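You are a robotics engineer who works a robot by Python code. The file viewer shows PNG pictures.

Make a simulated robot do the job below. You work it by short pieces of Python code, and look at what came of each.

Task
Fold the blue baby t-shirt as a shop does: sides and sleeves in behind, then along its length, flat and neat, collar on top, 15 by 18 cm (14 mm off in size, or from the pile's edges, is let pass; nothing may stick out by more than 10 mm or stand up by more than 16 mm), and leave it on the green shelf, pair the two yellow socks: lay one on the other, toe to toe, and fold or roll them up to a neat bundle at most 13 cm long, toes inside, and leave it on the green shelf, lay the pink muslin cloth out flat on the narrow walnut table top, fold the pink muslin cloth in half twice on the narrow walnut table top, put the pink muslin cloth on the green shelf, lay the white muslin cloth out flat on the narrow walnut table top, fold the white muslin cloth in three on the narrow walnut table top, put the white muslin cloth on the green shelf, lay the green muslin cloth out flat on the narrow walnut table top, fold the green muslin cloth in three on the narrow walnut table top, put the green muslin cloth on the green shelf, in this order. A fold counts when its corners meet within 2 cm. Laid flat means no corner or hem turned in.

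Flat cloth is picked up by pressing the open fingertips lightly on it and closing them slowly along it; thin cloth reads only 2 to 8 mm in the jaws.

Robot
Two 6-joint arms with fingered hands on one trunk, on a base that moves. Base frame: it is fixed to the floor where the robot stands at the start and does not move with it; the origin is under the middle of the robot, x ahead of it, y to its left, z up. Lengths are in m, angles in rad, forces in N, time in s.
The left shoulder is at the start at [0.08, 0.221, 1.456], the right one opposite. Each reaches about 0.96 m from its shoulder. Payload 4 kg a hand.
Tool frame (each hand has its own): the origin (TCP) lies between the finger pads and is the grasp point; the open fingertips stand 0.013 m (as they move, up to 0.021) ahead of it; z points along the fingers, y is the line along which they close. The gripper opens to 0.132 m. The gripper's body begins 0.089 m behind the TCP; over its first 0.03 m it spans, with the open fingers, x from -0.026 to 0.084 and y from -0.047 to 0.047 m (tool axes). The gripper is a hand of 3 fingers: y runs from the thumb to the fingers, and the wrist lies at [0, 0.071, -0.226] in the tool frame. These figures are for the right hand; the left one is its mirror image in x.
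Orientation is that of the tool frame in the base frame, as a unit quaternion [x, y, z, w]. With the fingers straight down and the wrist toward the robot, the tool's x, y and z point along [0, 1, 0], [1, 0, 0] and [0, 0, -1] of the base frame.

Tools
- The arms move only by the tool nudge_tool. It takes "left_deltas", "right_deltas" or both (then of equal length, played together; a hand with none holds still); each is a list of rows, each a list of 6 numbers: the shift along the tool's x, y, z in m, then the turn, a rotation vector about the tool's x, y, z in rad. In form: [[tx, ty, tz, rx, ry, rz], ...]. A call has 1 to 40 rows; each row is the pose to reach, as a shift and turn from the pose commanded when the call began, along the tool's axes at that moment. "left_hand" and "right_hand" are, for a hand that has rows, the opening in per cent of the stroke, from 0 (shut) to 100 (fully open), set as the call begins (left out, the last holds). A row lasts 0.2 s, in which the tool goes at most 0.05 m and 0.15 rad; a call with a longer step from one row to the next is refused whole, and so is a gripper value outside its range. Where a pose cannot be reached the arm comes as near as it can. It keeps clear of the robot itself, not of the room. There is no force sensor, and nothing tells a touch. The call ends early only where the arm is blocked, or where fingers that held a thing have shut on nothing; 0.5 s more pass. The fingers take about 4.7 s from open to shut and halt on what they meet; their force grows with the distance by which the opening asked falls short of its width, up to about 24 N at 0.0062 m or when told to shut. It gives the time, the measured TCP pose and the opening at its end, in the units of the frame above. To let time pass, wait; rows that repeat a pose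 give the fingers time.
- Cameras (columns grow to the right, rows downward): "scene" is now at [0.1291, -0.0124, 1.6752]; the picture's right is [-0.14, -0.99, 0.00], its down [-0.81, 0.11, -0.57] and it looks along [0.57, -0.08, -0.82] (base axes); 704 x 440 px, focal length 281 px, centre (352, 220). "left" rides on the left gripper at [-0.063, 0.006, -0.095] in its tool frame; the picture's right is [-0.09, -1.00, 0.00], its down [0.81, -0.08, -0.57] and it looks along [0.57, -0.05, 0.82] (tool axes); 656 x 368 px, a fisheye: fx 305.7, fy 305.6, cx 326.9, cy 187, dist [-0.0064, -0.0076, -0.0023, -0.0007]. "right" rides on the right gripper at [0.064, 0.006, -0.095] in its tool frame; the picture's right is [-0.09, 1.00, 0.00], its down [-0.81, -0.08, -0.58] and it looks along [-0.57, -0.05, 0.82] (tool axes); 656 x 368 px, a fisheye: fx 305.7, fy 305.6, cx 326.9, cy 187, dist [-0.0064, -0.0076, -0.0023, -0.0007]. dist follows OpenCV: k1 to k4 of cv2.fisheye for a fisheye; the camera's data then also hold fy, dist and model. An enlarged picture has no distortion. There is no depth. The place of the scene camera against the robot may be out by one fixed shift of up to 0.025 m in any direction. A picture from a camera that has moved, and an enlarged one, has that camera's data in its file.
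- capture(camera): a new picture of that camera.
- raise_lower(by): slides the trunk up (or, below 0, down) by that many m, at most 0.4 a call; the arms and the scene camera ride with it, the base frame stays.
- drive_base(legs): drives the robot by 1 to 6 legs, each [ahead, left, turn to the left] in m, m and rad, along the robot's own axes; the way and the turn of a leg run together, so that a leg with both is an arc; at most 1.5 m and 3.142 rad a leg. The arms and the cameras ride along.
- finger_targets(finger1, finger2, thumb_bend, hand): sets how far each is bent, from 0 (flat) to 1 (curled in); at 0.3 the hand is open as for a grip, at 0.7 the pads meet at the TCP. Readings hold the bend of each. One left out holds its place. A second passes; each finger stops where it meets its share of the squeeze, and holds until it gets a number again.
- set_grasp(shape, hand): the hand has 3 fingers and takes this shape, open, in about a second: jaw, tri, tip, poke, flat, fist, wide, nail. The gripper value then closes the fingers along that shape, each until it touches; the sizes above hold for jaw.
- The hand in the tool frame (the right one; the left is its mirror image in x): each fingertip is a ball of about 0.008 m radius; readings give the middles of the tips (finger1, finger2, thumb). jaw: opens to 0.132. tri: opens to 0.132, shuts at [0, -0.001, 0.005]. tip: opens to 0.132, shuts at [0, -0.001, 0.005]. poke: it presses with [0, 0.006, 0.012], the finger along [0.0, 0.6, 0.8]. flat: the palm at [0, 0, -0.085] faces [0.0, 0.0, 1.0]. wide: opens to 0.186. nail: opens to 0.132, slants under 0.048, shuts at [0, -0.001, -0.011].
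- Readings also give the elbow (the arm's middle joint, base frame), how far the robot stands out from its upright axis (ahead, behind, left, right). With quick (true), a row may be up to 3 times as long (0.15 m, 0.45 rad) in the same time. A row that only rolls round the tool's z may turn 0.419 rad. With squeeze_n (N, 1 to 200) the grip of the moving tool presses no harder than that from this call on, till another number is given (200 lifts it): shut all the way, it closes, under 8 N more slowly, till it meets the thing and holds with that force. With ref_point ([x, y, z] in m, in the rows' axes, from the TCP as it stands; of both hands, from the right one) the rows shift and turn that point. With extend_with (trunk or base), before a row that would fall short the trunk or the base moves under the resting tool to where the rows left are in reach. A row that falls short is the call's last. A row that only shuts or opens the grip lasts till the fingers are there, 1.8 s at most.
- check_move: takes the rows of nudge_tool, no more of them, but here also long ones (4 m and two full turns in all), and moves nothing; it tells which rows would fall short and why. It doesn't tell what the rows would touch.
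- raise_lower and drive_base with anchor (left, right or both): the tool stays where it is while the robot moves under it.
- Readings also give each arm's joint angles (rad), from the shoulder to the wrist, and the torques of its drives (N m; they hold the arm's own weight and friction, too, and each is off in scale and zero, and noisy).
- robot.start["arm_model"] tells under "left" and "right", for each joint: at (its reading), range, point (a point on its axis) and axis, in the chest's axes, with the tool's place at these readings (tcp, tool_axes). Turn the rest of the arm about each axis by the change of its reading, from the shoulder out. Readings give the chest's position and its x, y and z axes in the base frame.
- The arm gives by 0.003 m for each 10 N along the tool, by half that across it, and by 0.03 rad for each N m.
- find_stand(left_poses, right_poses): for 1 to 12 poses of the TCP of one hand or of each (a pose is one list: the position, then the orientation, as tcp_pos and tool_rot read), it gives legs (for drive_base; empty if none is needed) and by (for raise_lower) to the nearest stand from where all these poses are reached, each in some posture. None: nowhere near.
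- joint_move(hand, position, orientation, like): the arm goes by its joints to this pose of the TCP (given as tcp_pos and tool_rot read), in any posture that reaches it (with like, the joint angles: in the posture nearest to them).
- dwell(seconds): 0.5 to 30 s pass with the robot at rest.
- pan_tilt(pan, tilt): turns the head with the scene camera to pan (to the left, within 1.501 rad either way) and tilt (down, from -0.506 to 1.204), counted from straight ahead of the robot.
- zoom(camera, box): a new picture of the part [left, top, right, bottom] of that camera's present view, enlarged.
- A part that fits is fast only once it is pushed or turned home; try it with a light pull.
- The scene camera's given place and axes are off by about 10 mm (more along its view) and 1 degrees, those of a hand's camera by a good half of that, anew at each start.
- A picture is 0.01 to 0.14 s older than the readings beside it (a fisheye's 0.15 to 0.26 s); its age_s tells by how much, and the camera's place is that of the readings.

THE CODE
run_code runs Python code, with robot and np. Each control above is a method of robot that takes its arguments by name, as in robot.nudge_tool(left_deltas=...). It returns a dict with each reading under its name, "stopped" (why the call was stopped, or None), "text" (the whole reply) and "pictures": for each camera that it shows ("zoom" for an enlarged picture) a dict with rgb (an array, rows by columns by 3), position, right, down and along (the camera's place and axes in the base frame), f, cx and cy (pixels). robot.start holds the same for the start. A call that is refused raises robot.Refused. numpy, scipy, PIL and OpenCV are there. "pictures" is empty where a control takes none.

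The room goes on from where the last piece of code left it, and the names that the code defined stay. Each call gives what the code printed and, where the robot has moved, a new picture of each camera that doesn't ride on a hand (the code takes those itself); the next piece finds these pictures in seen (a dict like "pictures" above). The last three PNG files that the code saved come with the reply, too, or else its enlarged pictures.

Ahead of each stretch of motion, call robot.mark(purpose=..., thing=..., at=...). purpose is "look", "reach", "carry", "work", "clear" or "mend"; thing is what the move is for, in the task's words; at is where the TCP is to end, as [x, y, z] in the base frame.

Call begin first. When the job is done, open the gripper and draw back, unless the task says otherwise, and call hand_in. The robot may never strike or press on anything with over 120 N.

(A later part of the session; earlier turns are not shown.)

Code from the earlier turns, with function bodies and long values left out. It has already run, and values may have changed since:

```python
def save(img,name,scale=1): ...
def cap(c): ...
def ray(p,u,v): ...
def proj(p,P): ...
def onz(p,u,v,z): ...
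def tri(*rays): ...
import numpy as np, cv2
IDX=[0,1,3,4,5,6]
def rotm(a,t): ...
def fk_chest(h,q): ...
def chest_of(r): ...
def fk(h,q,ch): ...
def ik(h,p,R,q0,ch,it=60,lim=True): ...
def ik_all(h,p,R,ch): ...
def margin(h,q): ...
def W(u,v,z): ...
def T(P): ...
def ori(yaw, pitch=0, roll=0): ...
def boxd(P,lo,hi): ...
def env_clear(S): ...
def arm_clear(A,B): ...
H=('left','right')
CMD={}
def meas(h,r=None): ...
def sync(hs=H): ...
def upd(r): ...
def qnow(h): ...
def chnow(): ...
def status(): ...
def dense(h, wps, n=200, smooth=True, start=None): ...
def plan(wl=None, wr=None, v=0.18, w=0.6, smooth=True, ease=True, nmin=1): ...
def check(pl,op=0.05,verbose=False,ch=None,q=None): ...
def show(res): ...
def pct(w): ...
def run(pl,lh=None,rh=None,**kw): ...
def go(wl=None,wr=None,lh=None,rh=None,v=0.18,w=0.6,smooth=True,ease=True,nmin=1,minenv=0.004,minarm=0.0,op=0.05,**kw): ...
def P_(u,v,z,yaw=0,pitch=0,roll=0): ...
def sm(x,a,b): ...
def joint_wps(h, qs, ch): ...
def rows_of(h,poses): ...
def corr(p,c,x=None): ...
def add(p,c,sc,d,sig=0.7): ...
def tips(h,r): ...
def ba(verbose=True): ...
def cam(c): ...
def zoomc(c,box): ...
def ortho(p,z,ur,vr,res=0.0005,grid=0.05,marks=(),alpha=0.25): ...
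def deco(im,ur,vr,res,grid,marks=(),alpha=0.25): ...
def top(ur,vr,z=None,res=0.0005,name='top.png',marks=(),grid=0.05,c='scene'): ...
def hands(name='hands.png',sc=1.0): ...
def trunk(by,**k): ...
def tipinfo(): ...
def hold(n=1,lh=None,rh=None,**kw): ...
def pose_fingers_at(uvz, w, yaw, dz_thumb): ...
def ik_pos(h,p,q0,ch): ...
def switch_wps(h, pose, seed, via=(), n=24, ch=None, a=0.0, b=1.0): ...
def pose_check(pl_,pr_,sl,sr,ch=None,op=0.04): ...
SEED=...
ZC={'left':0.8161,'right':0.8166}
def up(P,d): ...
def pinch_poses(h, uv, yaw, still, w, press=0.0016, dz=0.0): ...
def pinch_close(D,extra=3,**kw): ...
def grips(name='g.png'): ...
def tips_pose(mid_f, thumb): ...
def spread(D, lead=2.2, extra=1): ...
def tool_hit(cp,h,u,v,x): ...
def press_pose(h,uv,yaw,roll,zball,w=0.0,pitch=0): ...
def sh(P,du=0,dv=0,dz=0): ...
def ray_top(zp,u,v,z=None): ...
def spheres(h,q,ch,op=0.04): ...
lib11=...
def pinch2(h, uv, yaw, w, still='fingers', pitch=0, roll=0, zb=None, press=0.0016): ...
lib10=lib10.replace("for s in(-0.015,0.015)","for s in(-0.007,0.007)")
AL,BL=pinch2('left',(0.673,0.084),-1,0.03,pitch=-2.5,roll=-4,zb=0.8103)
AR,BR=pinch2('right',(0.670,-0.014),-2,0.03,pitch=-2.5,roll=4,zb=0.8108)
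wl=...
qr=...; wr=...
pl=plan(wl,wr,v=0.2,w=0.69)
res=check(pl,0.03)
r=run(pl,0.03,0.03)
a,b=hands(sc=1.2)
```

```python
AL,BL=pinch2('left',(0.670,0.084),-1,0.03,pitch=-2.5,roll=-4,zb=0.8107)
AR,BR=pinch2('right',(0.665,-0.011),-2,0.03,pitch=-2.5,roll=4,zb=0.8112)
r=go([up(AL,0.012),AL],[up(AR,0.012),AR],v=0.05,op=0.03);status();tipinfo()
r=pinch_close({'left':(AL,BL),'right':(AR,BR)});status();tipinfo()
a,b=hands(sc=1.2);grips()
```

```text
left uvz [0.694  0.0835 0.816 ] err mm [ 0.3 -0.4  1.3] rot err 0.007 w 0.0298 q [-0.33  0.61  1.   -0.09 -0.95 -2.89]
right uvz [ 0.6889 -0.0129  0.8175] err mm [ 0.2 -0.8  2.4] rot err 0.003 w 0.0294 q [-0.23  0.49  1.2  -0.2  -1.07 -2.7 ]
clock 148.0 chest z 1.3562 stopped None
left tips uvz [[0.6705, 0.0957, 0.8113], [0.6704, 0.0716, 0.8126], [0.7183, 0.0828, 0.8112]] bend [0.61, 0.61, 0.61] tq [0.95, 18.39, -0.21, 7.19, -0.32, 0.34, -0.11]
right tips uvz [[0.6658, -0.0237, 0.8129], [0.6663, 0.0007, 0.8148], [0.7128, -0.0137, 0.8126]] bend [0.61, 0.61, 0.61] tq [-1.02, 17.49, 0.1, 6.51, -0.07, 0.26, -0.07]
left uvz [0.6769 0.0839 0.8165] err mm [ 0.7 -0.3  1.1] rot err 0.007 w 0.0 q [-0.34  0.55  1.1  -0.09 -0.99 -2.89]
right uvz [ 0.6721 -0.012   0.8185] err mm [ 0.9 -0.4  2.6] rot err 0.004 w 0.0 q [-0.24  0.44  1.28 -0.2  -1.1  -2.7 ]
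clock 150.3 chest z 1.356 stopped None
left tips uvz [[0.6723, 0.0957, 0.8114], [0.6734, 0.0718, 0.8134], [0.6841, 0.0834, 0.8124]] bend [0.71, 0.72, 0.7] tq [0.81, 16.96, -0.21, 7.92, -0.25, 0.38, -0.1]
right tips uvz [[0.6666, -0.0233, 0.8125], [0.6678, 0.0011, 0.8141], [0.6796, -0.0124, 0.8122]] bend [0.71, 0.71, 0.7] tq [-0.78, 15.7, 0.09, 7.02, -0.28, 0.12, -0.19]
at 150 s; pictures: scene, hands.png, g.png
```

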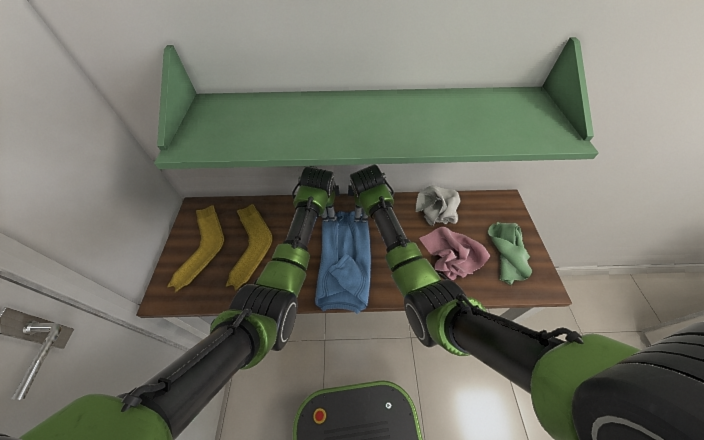

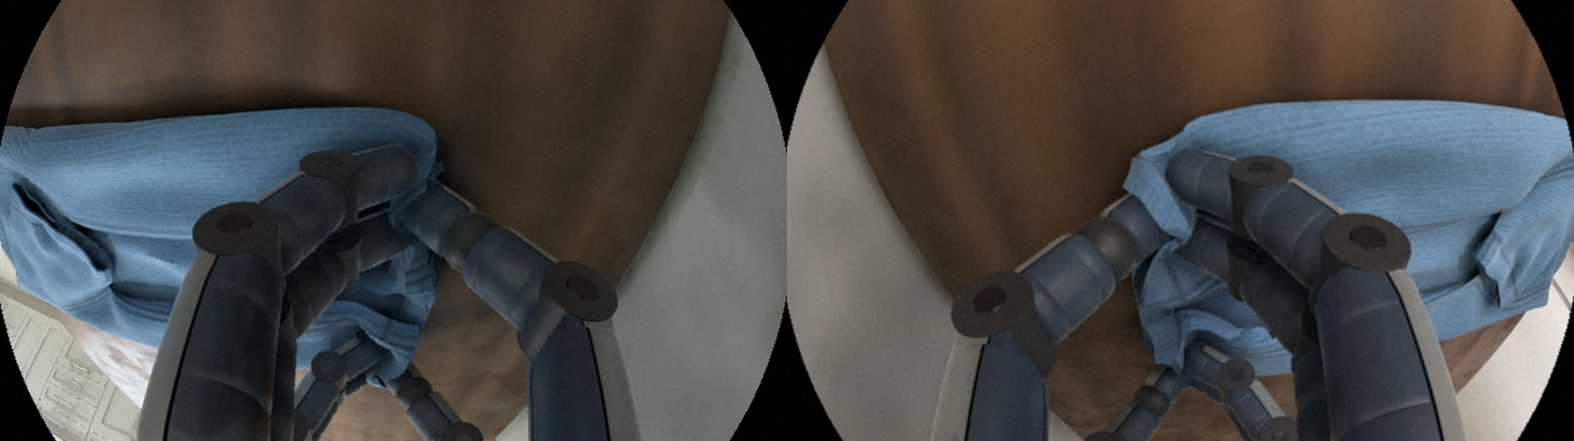

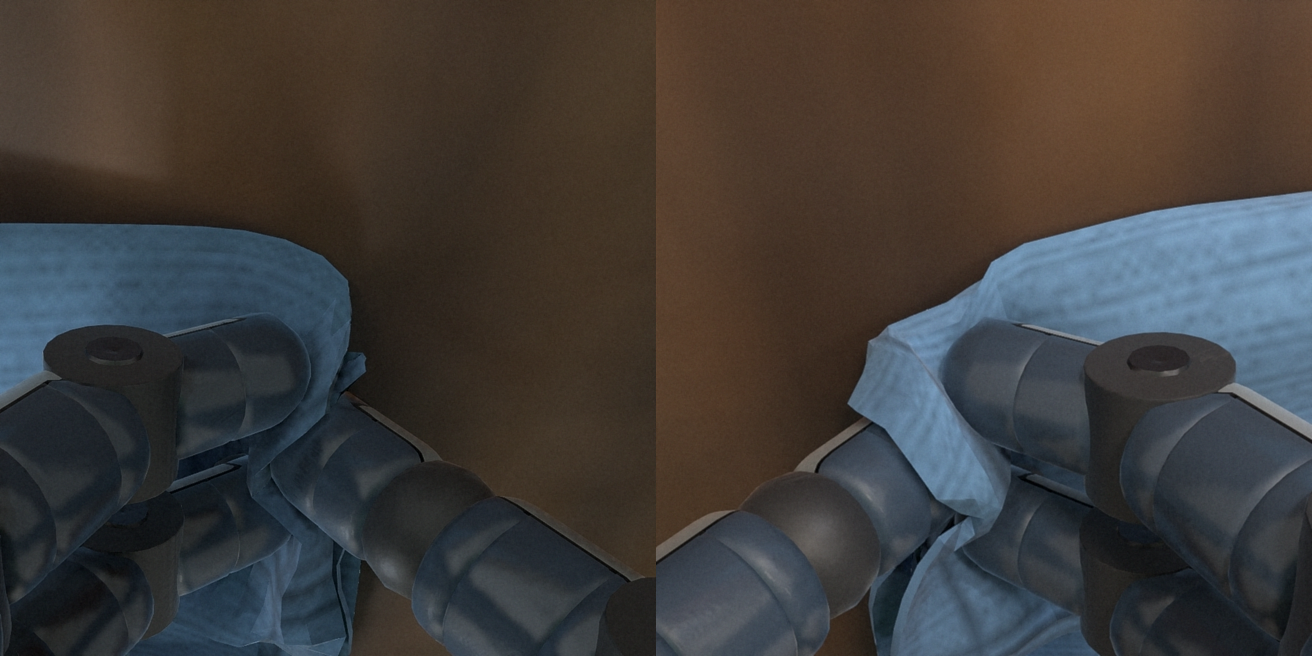

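```python
robot.mark(purpose='work',thing='blue baby t-shirt (fold it along its length)',at=W(0.413,0.096,0.836).tolist())
r=go([P_(0.674,0.084,0.835,-1,0,-4),P_(0.655,0.085,0.868,-1,8,-4)],[P_(0.669,-0.012,0.835,-2,0,4),P_(0.650,-0.011,0.868,-2,8,4)],v=0.07,op=0.0);status()
a,b=hands(sc=1.2);grips()
```

```text
left uvz [0.6553 0.0843 0.867 ] err mm [ 0.3 -0.7 -1. ] rot err 0.006 w 0.0 q [-0.36  0.38  1.48 -0.14 -1.02 -2.87]
right uvz [ 0.65   -0.012   0.8678] err mm [-0.  -1.  -0.2] rot err 0.005 w 0.0 q [-0.29  0.29  1.61 -0.3  -1.11 -2.66]
clock 152.2 chest z 1.356 stopped None
at 152 s; pictures: scene, hands.png, g.png
```

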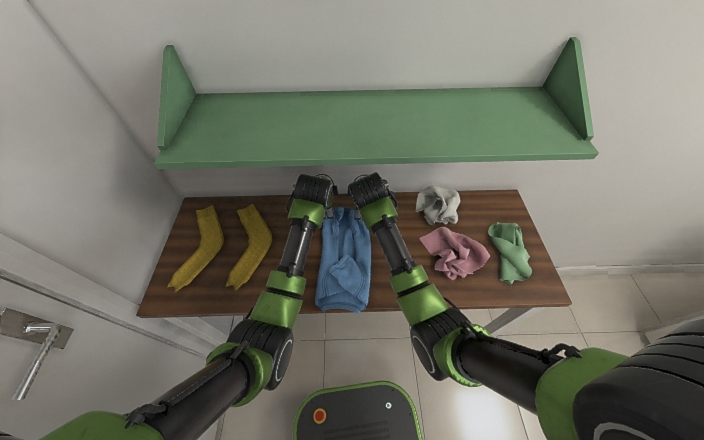

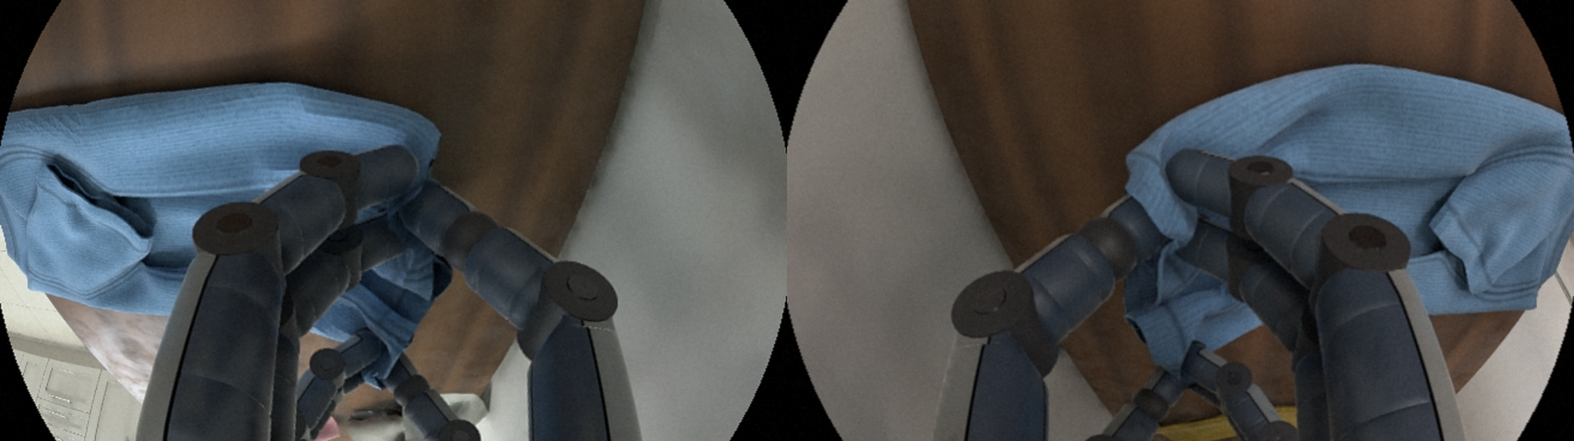

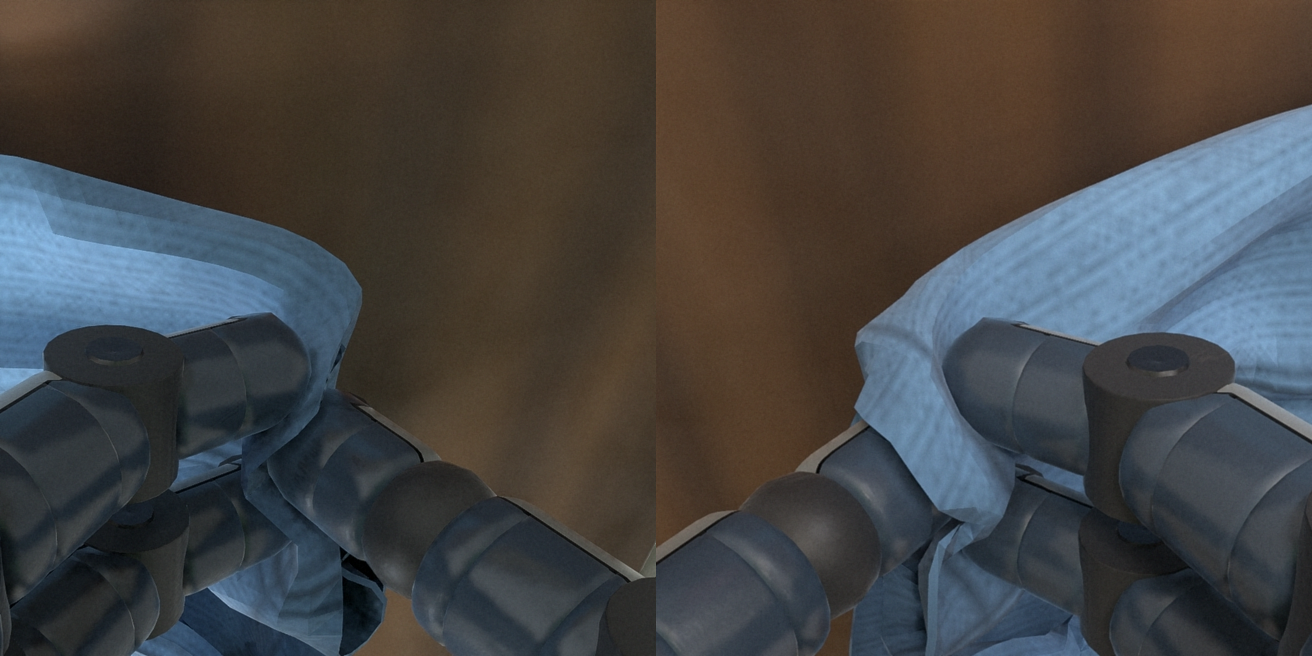

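```python
a2=zoomc('left',[240,170,420,350]);b2=zoomc('right',[250,170,430,350]);save(np.hstack([a2['rgb'],b2['rgb']]),'g.png')
z4=zoomc('scene',[305,190,385,260]);save(z4['rgb'],'g2.png',1.5)
```

```text
at 152 s; pictures: g.png, g2.png
```

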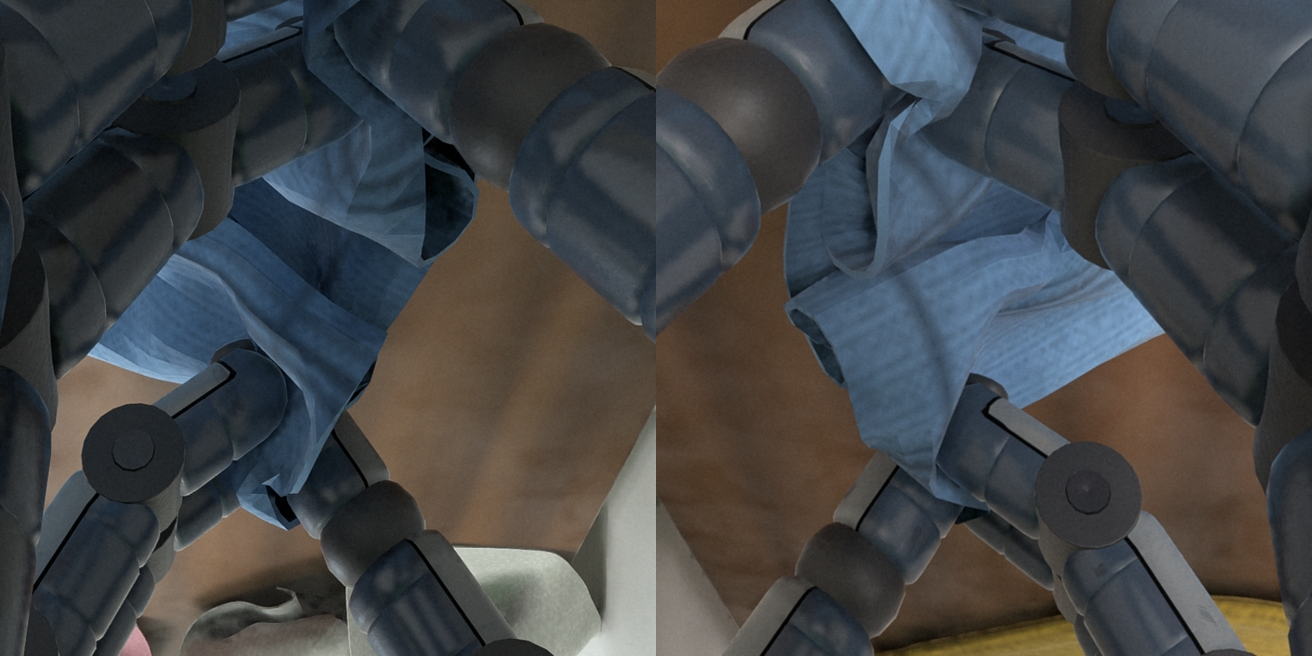

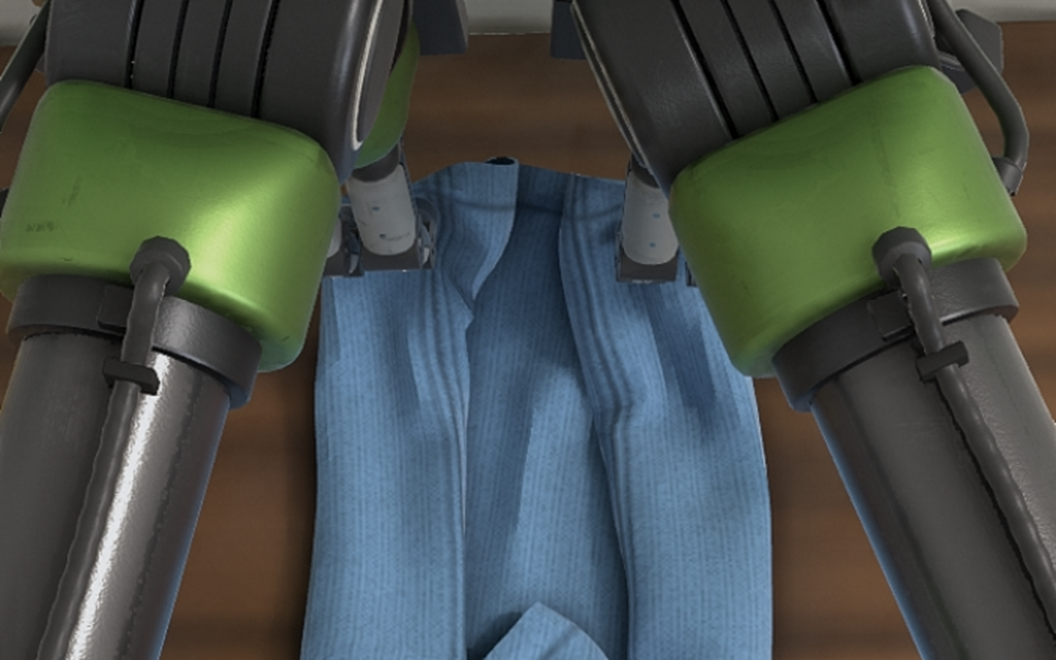

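```python
wl=[P_(0.61,0.088,0.908,-2,16,-4),P_(0.55,0.091,0.923,-3,24,-4),P_(0.48,0.094,0.905,-4,32,-4),P_(0.43,0.097,0.868,-5,38,-4),P_(0.410,0.098,0.840,-6,40,-4)]
wr=[P_(0.604,-0.010,0.908,-3,16,4),P_(0.543,-0.007,0.923,-4,24,4),P_(0.472,-0.004,0.905,-5,32,4),P_(0.421,-0.001,0.868,-6,38,4),P_(0.400,0.000,0.840,-6,40,4)]
r=go(wl,wr,v=0.1,op=0.0);status()
a,b=hands(sc=1.2)
zp=top((0.30,0.66),(-0.12,0.2),res=0.0005)
```

```text
left uvz [0.411  0.0983 0.839 ] err mm [ 1.   0.3 -1. ] rot err 0.008 w 0.0 q [-0.7  -0.52  2.06 -1.26 -0.48 -1.85]
right uvz [ 0.3996 -0.0005  0.8397] err mm [-0.4 -0.5 -0.3] rot err 0.005 w 0.0 q [-1.01 -0.42  2.01 -1.36 -1.15 -1.56]
clock 156.9 chest z 1.356 stopped None
at 157 s; pictures: scene, hands.png, top.png
```

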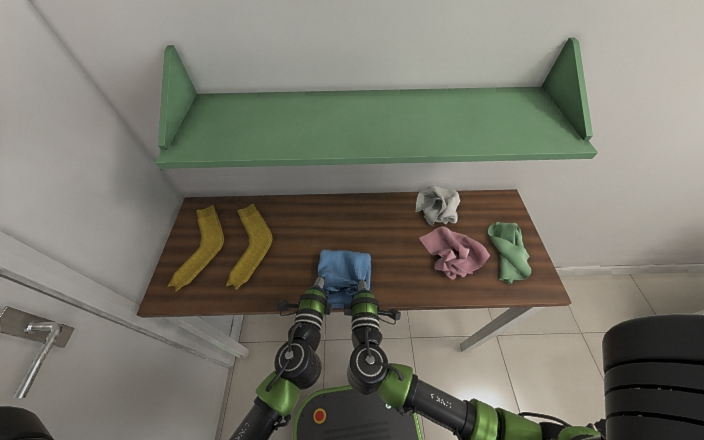

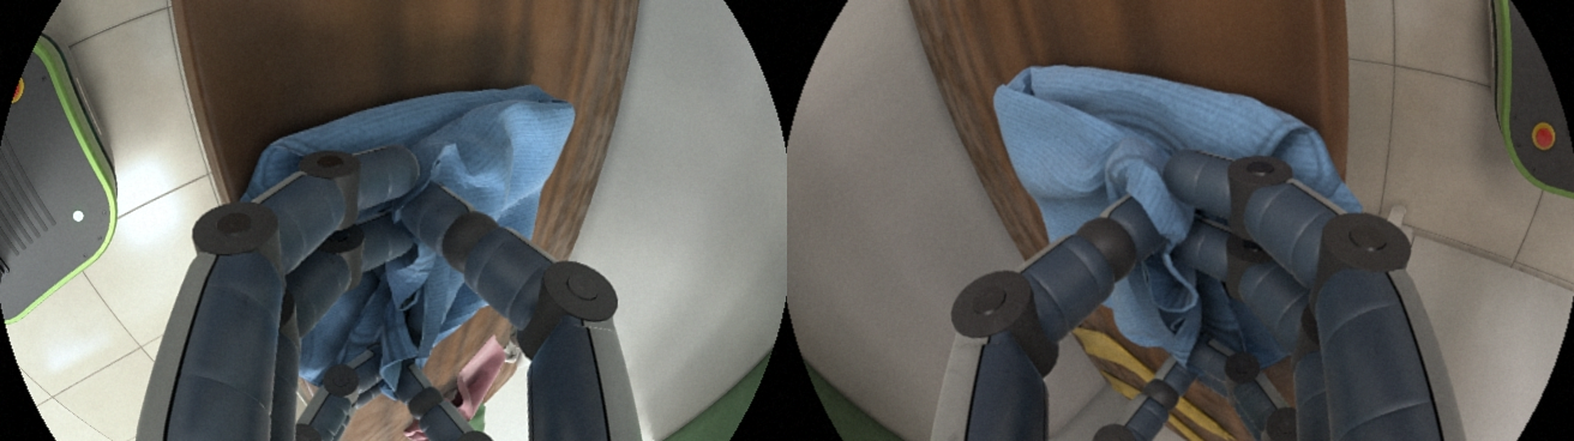

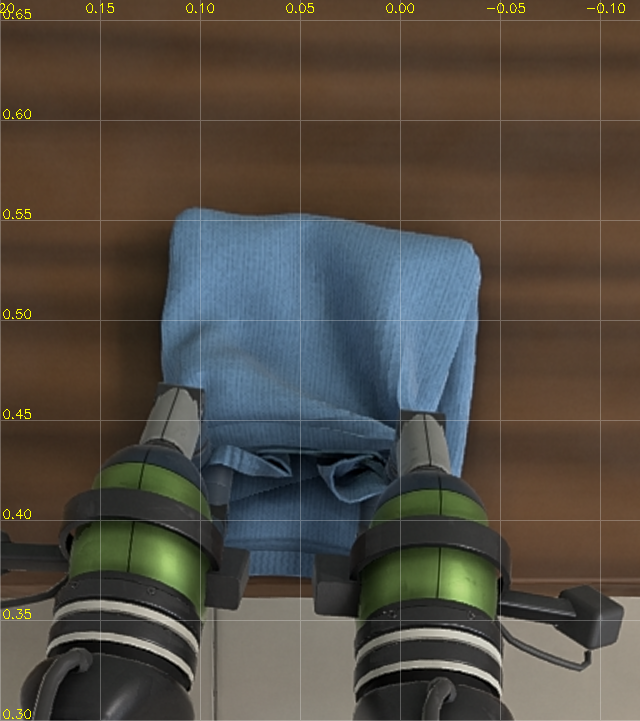

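```python
a2=zoomc('left',[190,50,500,340]);b2=zoomc('right',[160,40,490,330]);save(np.hstack([a2['rgb'],b2['rgb']]),'g.png',1.15)
z4=zoomc('scene',[308,240,382,314]);save(z4['rgb'],'g2.png',1.6)
for nm,cp,ub,us in(('L fold corner',a,(573,104),(0.554,0.108)),('R fold corner',b,(996-787,95),(0.535,-0.038))):
    P,e=tri(ray(cp,ub[0]/1.2,ub[1]/1.2),ray_top(zp,*us));print(nm,T(P),e)
```

```text
L fold corner [0.5386 0.1055 0.8338] [0.0007557876212725083, 0.0007557876212724541]
R fold corner [ 0.5212 -0.0349  0.8305] [0.0011048245751906225, 0.0011048245751906056]
at 157 s; pictures: g.png, g2.png
```

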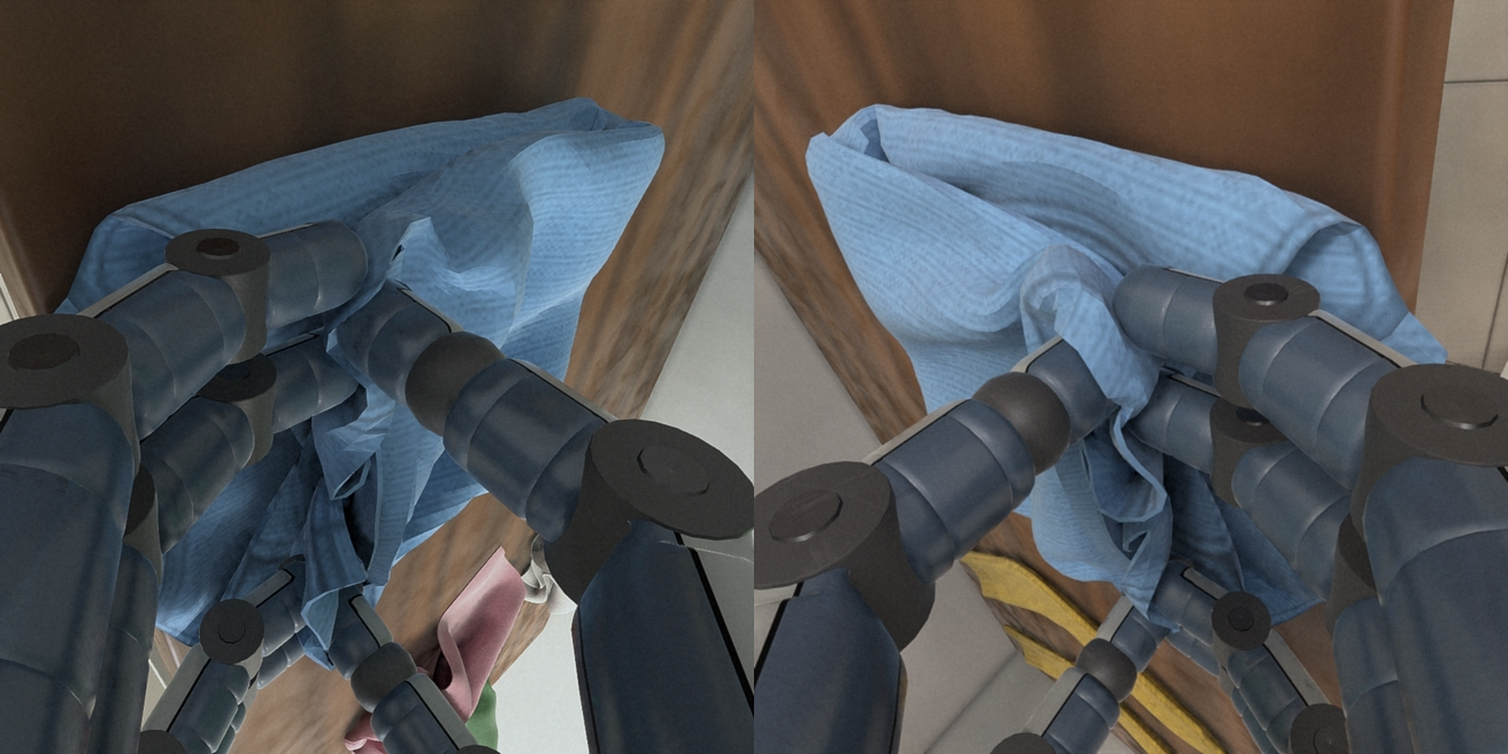

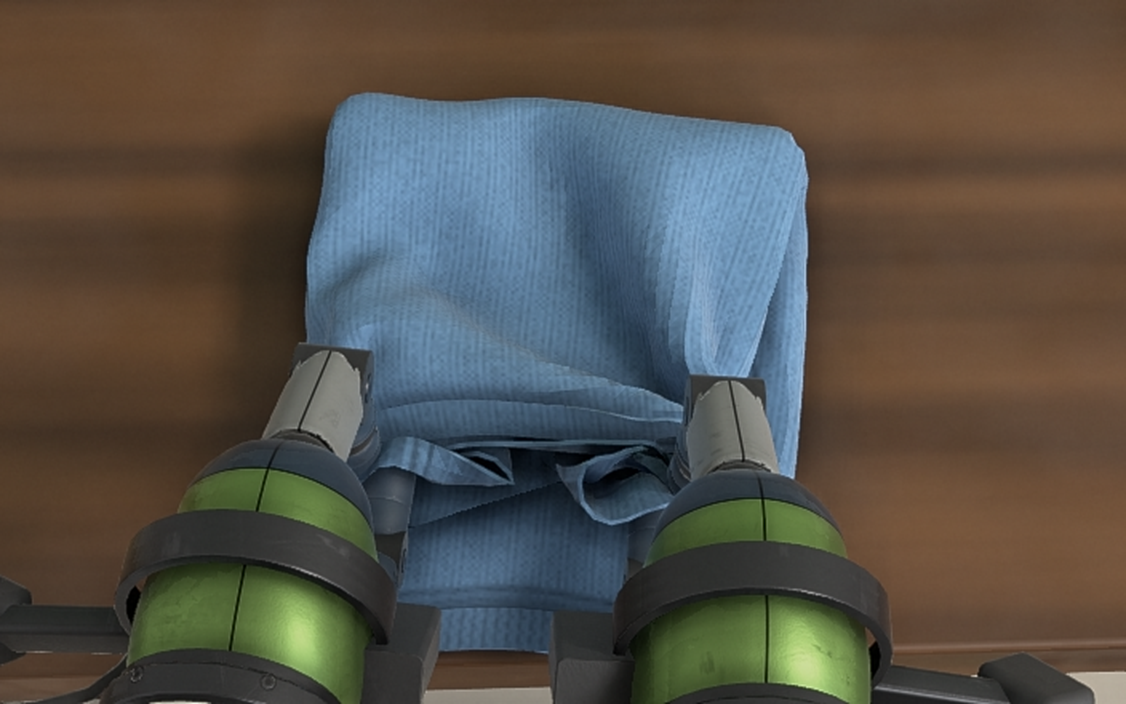

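```python
robot.mark(purpose='clear',thing='blue baby t-shirt (hem)',at=W(0.35,0.11,0.87).tolist())
wl=[P_(0.404,0.099,0.840,-6,32,-4),P_(0.385,0.101,0.836,-6,16,-4),P_(0.352,0.104,0.831,-6,5,-4),P_(0.345,0.135,0.865,-4,5,-4)]
wr=[P_(0.394,0.001,0.840,-6,32,4),P_(0.375,0.003,0.836,-6,16,4),P_(0.342,0.006,0.831,-6,5,4),P_(0.335,-0.03,0.865,-4,5,4)]
pl=plan(wl,wr,v=0.05,w=0.35);pl={h:[CMD[h]]*2+pl[h] for h in H};res=check(pl,0.018);show(res);assert res['ik']<0.002 and res['arm'][0]>0
r=run(pl,0.018,0.018);status()
a,b=hands(sc=1.2)
zp=top((0.30,0.66),(-0.12,0.2),res=0.0005)
```

```text
{'ik': 0, 'mar': (0.16, 'left', 18, [-0.45, -0.42, 2.35, -0.16, -1.15, -2.84]), 'env': (0.017, 'fing', 'table', 'left', 0), 'arm': (0.024, 'wrist', 'wrist', 10), 'jump': 0.19, 'N': 19} {'left': [-0.45, -0.42, 2.35, -0.16, -1.15, -2.84], 'right': [-0.76, -0.4, 2.33, -0.57, -1.4, -2.24]}
left uvz [0.3455 0.1356 0.8638] err mm [ 0.5  0.6 -1.2] rot err 0.006 w 0.0194 q [-0.46 -0.43  2.35 -0.16 -1.14 -2.84]
right uvz [ 0.3345 -0.0308  0.8647] err mm [-0.5 -0.8 -0.3] rot err 0.005 w 0.0179 q [-0.77 -0.4   2.34 -0.58 -1.4  -2.22]
clock 161.9 chest z 1.356 stopped None
at 162 s; pictures: scene, hands.png, top.png
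```

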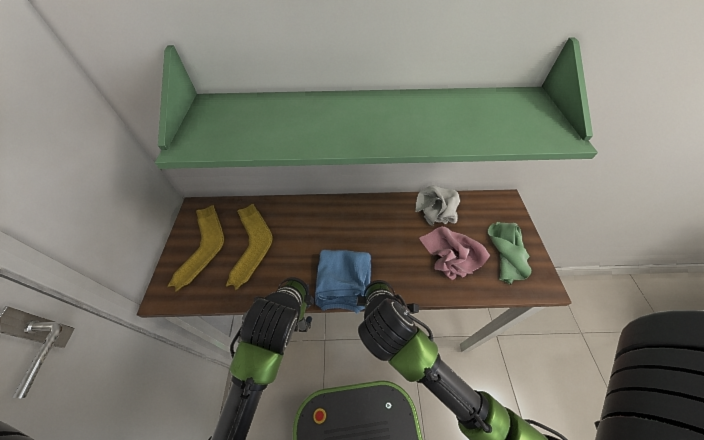

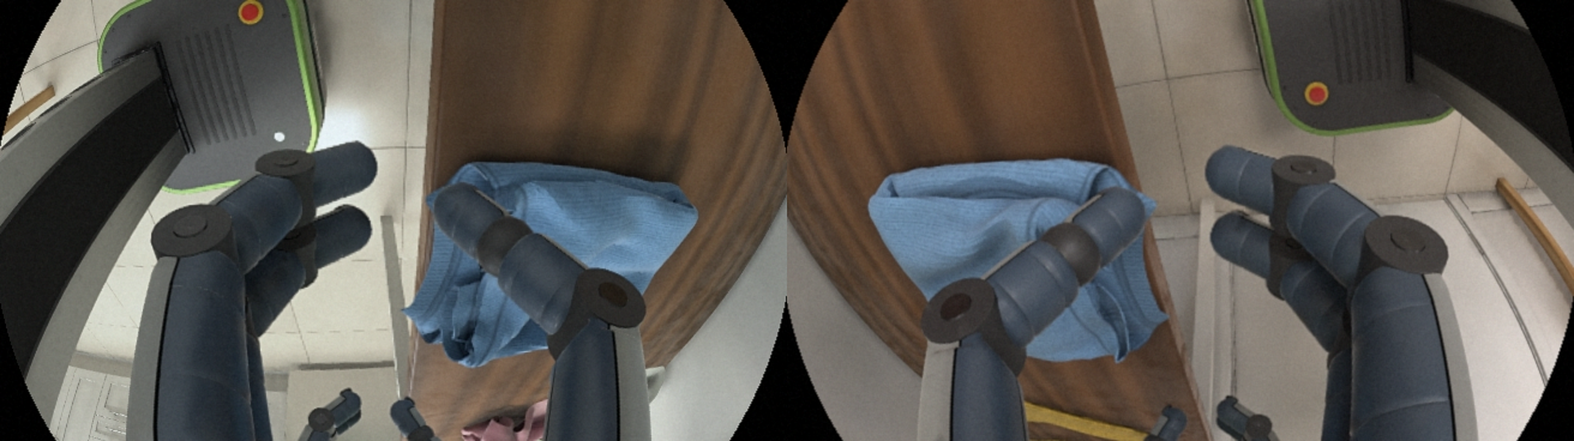

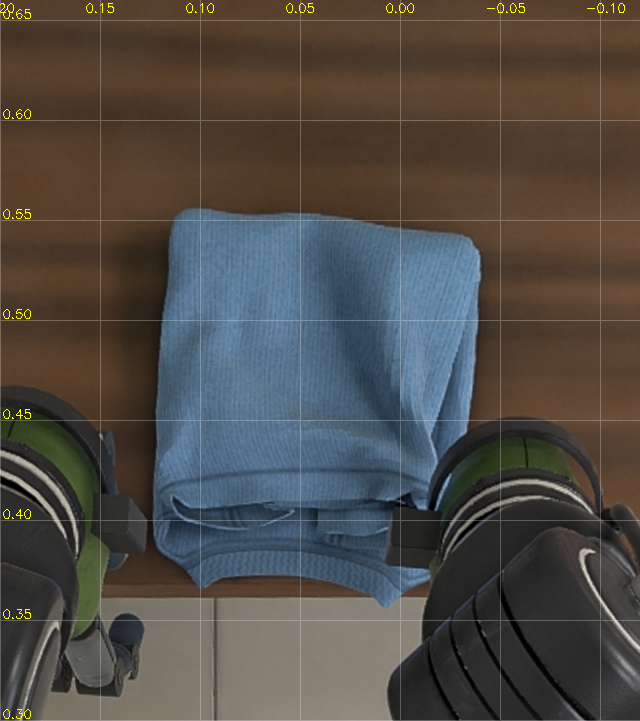

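```python
a2=zoomc('left',[320,110,600,330]);b2=zoomc('right',[50,110,330,330]);save(np.hstack([a2['rgb'],b2['rgb']]),'g.png',1.15)
z4=zoomc('scene',[308,240,382,314]);save(z4['rgb'],'g2.png',1.6)
a3=zoomc('left',[325,215,470,320]);save(a3['rgb'],'g3.png',1.3)
```

```text
at 162 s; pictures: g.png, g2.png, g3.png
```

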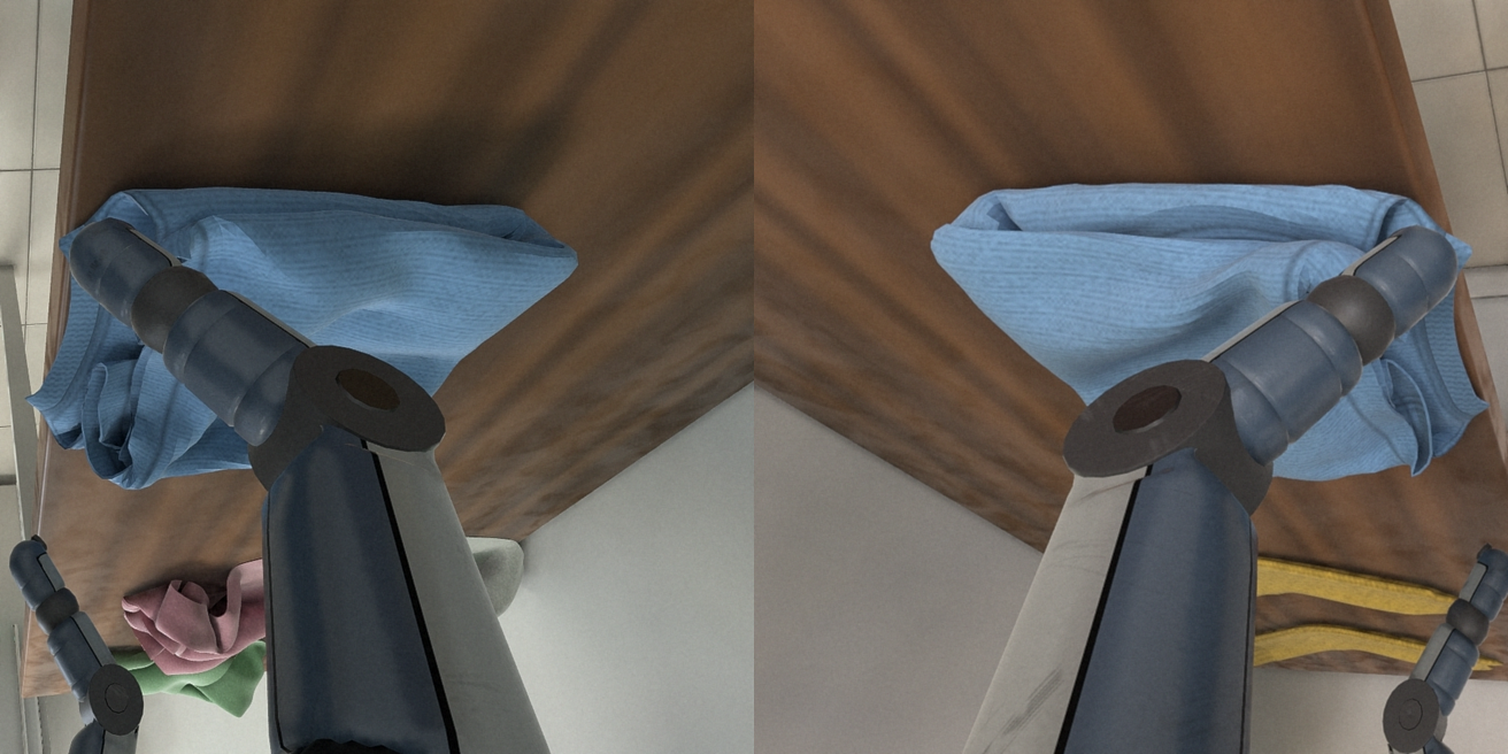

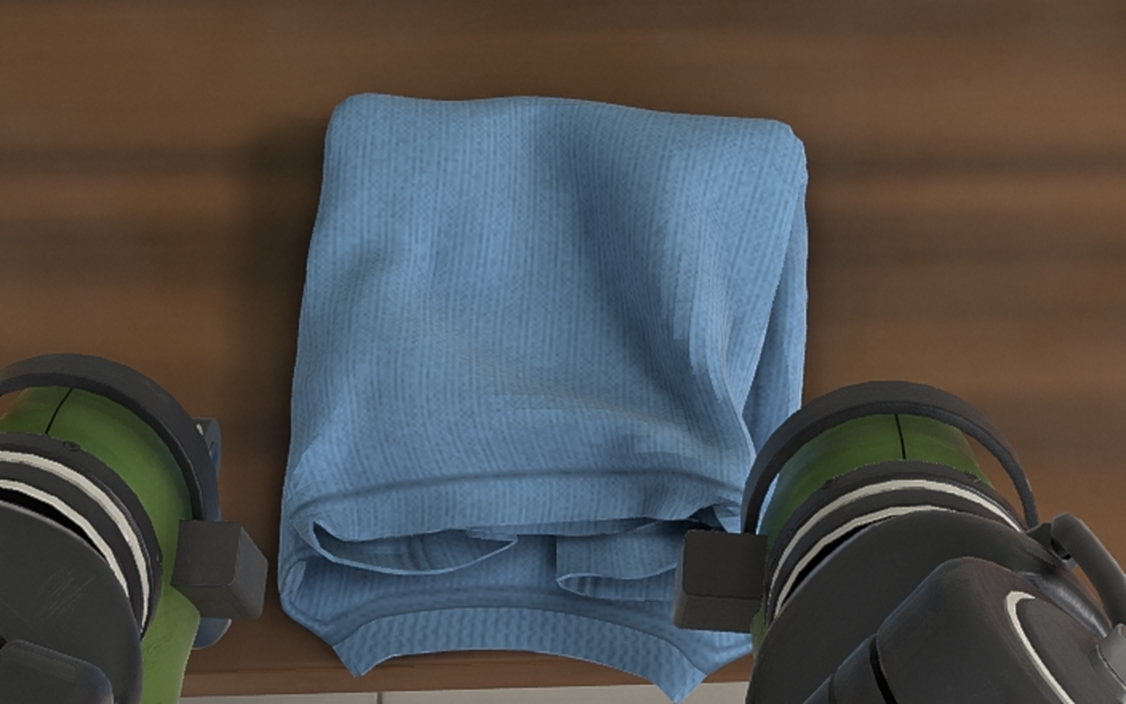

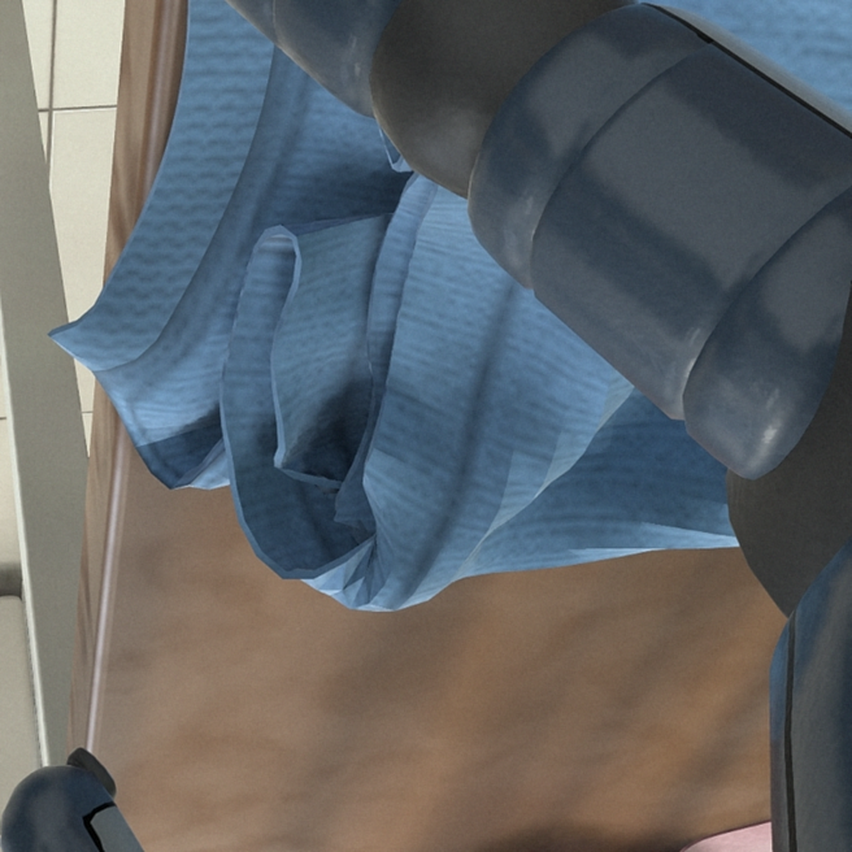

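```python
robot.mark(purpose='work',thing='blue baby t-shirt (press the fold flat)',at=W(0.531,0.09,0.82).tolist())
PL=P_(0.531,0.088,0.8195,-2,0,-2);PR=P_(0.517,-0.016,0.820,-4,0,2)
r=go([P_(0.44,0.11,0.875,-3,3,-3),up(PL,0.045),up(PL,0.02),PL],[P_(0.43,-0.025,0.875,-4,3,3),up(PR,0.045),up(PR,0.02),PR],lh=0.0,rh=0.0,v=0.1,op=0.0);status();tipinfo()
a,b=hands(sc=1.2)
```

```text
left uvz [0.532  0.0877 0.8212] err mm [ 1.  -0.3  1.7] rot err 0.004 w 0.0 q [-0.42  0.13  1.72 -0.17 -1.17 -2.84]
right uvz [ 0.5161 -0.0162  0.822 ] err mm [-0.9 -0.2  2. ] rot err 0.006 w 0.0 q [-0.4   0.04  1.83 -0.36 -1.26 -2.54]
clock 165.1 chest z 1.3562 stopped None
left tips uvz [[0.5312, 0.0999, 0.8172], [0.5287, 0.0755, 0.8187], [0.5321, 0.0878, 0.8211]] bend [0.73, 0.73, 0.74] tq [0.64, 10.0, -0.27, 6.67, -0.12, 0.52, 0.0]
right tips uvz [[0.5141, -0.0279, 0.8177], [0.5163, -0.0043, 0.8183], [0.5168, -0.0158, 0.8207]] bend [0.73, 0.73, 0.73] tq [-0.4, 9.72, -0.05, 7.57, -0.33, 0.36, -0.04]
at 165 s; pictures: scene, hands.png
```

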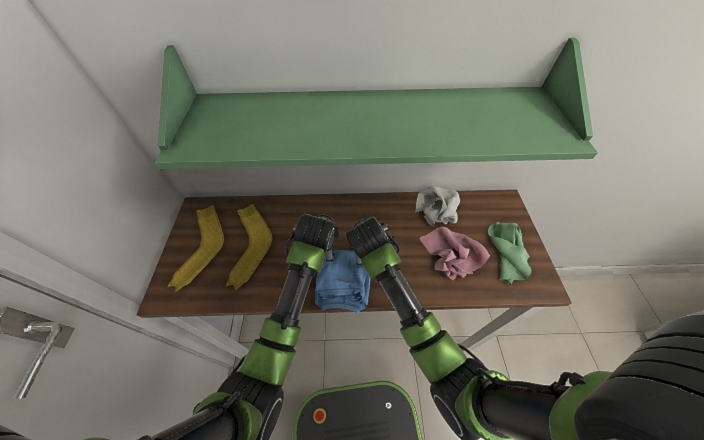

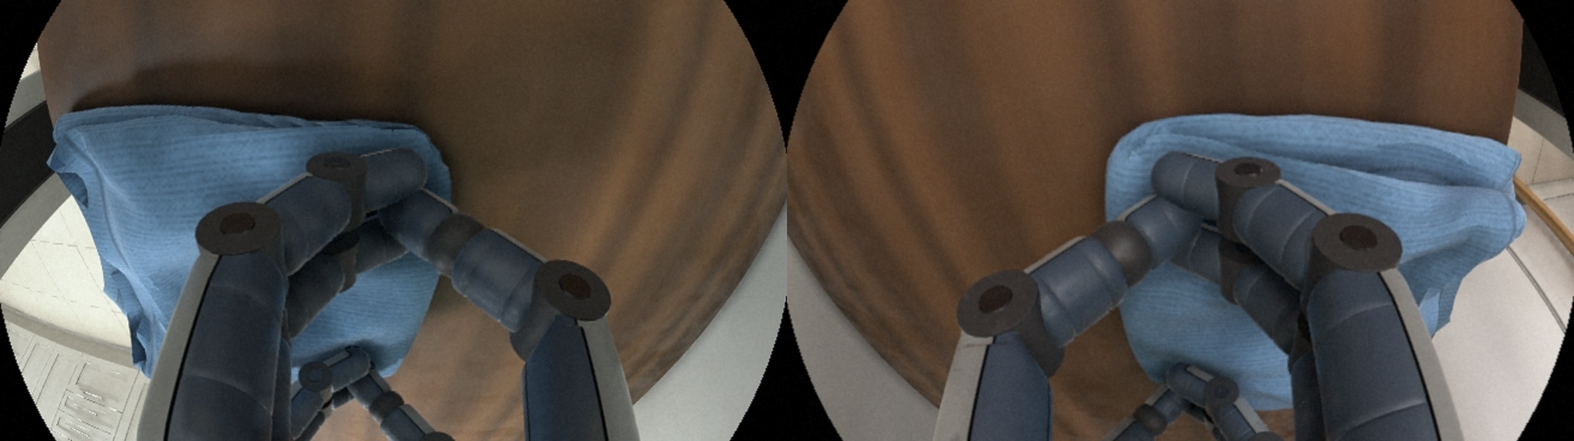

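```python
r=go([up(PL,0.025),P_(0.45,0.115,0.875,-3,10,-4)],[up(PR,0.025),P_(0.44,-0.03,0.875,-4,10,4)],lh=0.014,rh=0.014,v=0.1,op=0.014);status()
a,b=hands(sc=1.2)
zp=top((0.30,0.66),(-0.12,0.2),res=0.0005)
a2=zoomc('left',[130,60,560,330]);b2=zoomc('right',[100,60,530,330]);save(np.hstack([a2['rgb'],b2['rgb']]),'g.png',1.15)
```

```text
left uvz [0.4511 0.115  0.8739] err mm [ 1.1 -0.  -1.1] rot err 0.006 w 0.0146 q [-0.43 -0.18  2.16 -0.18 -1.12 -2.86]
right uvz [ 0.4406 -0.0304  0.8746] err mm [ 0.6 -0.4 -0.4] rot err 0.007 w 0.0141 q [-0.54 -0.22  2.21 -0.5  -1.26 -2.43]
clock 167.2 chest z 1.356 stopped None
at 167 s; pictures: scene, hands.png, top.png, g.png
```

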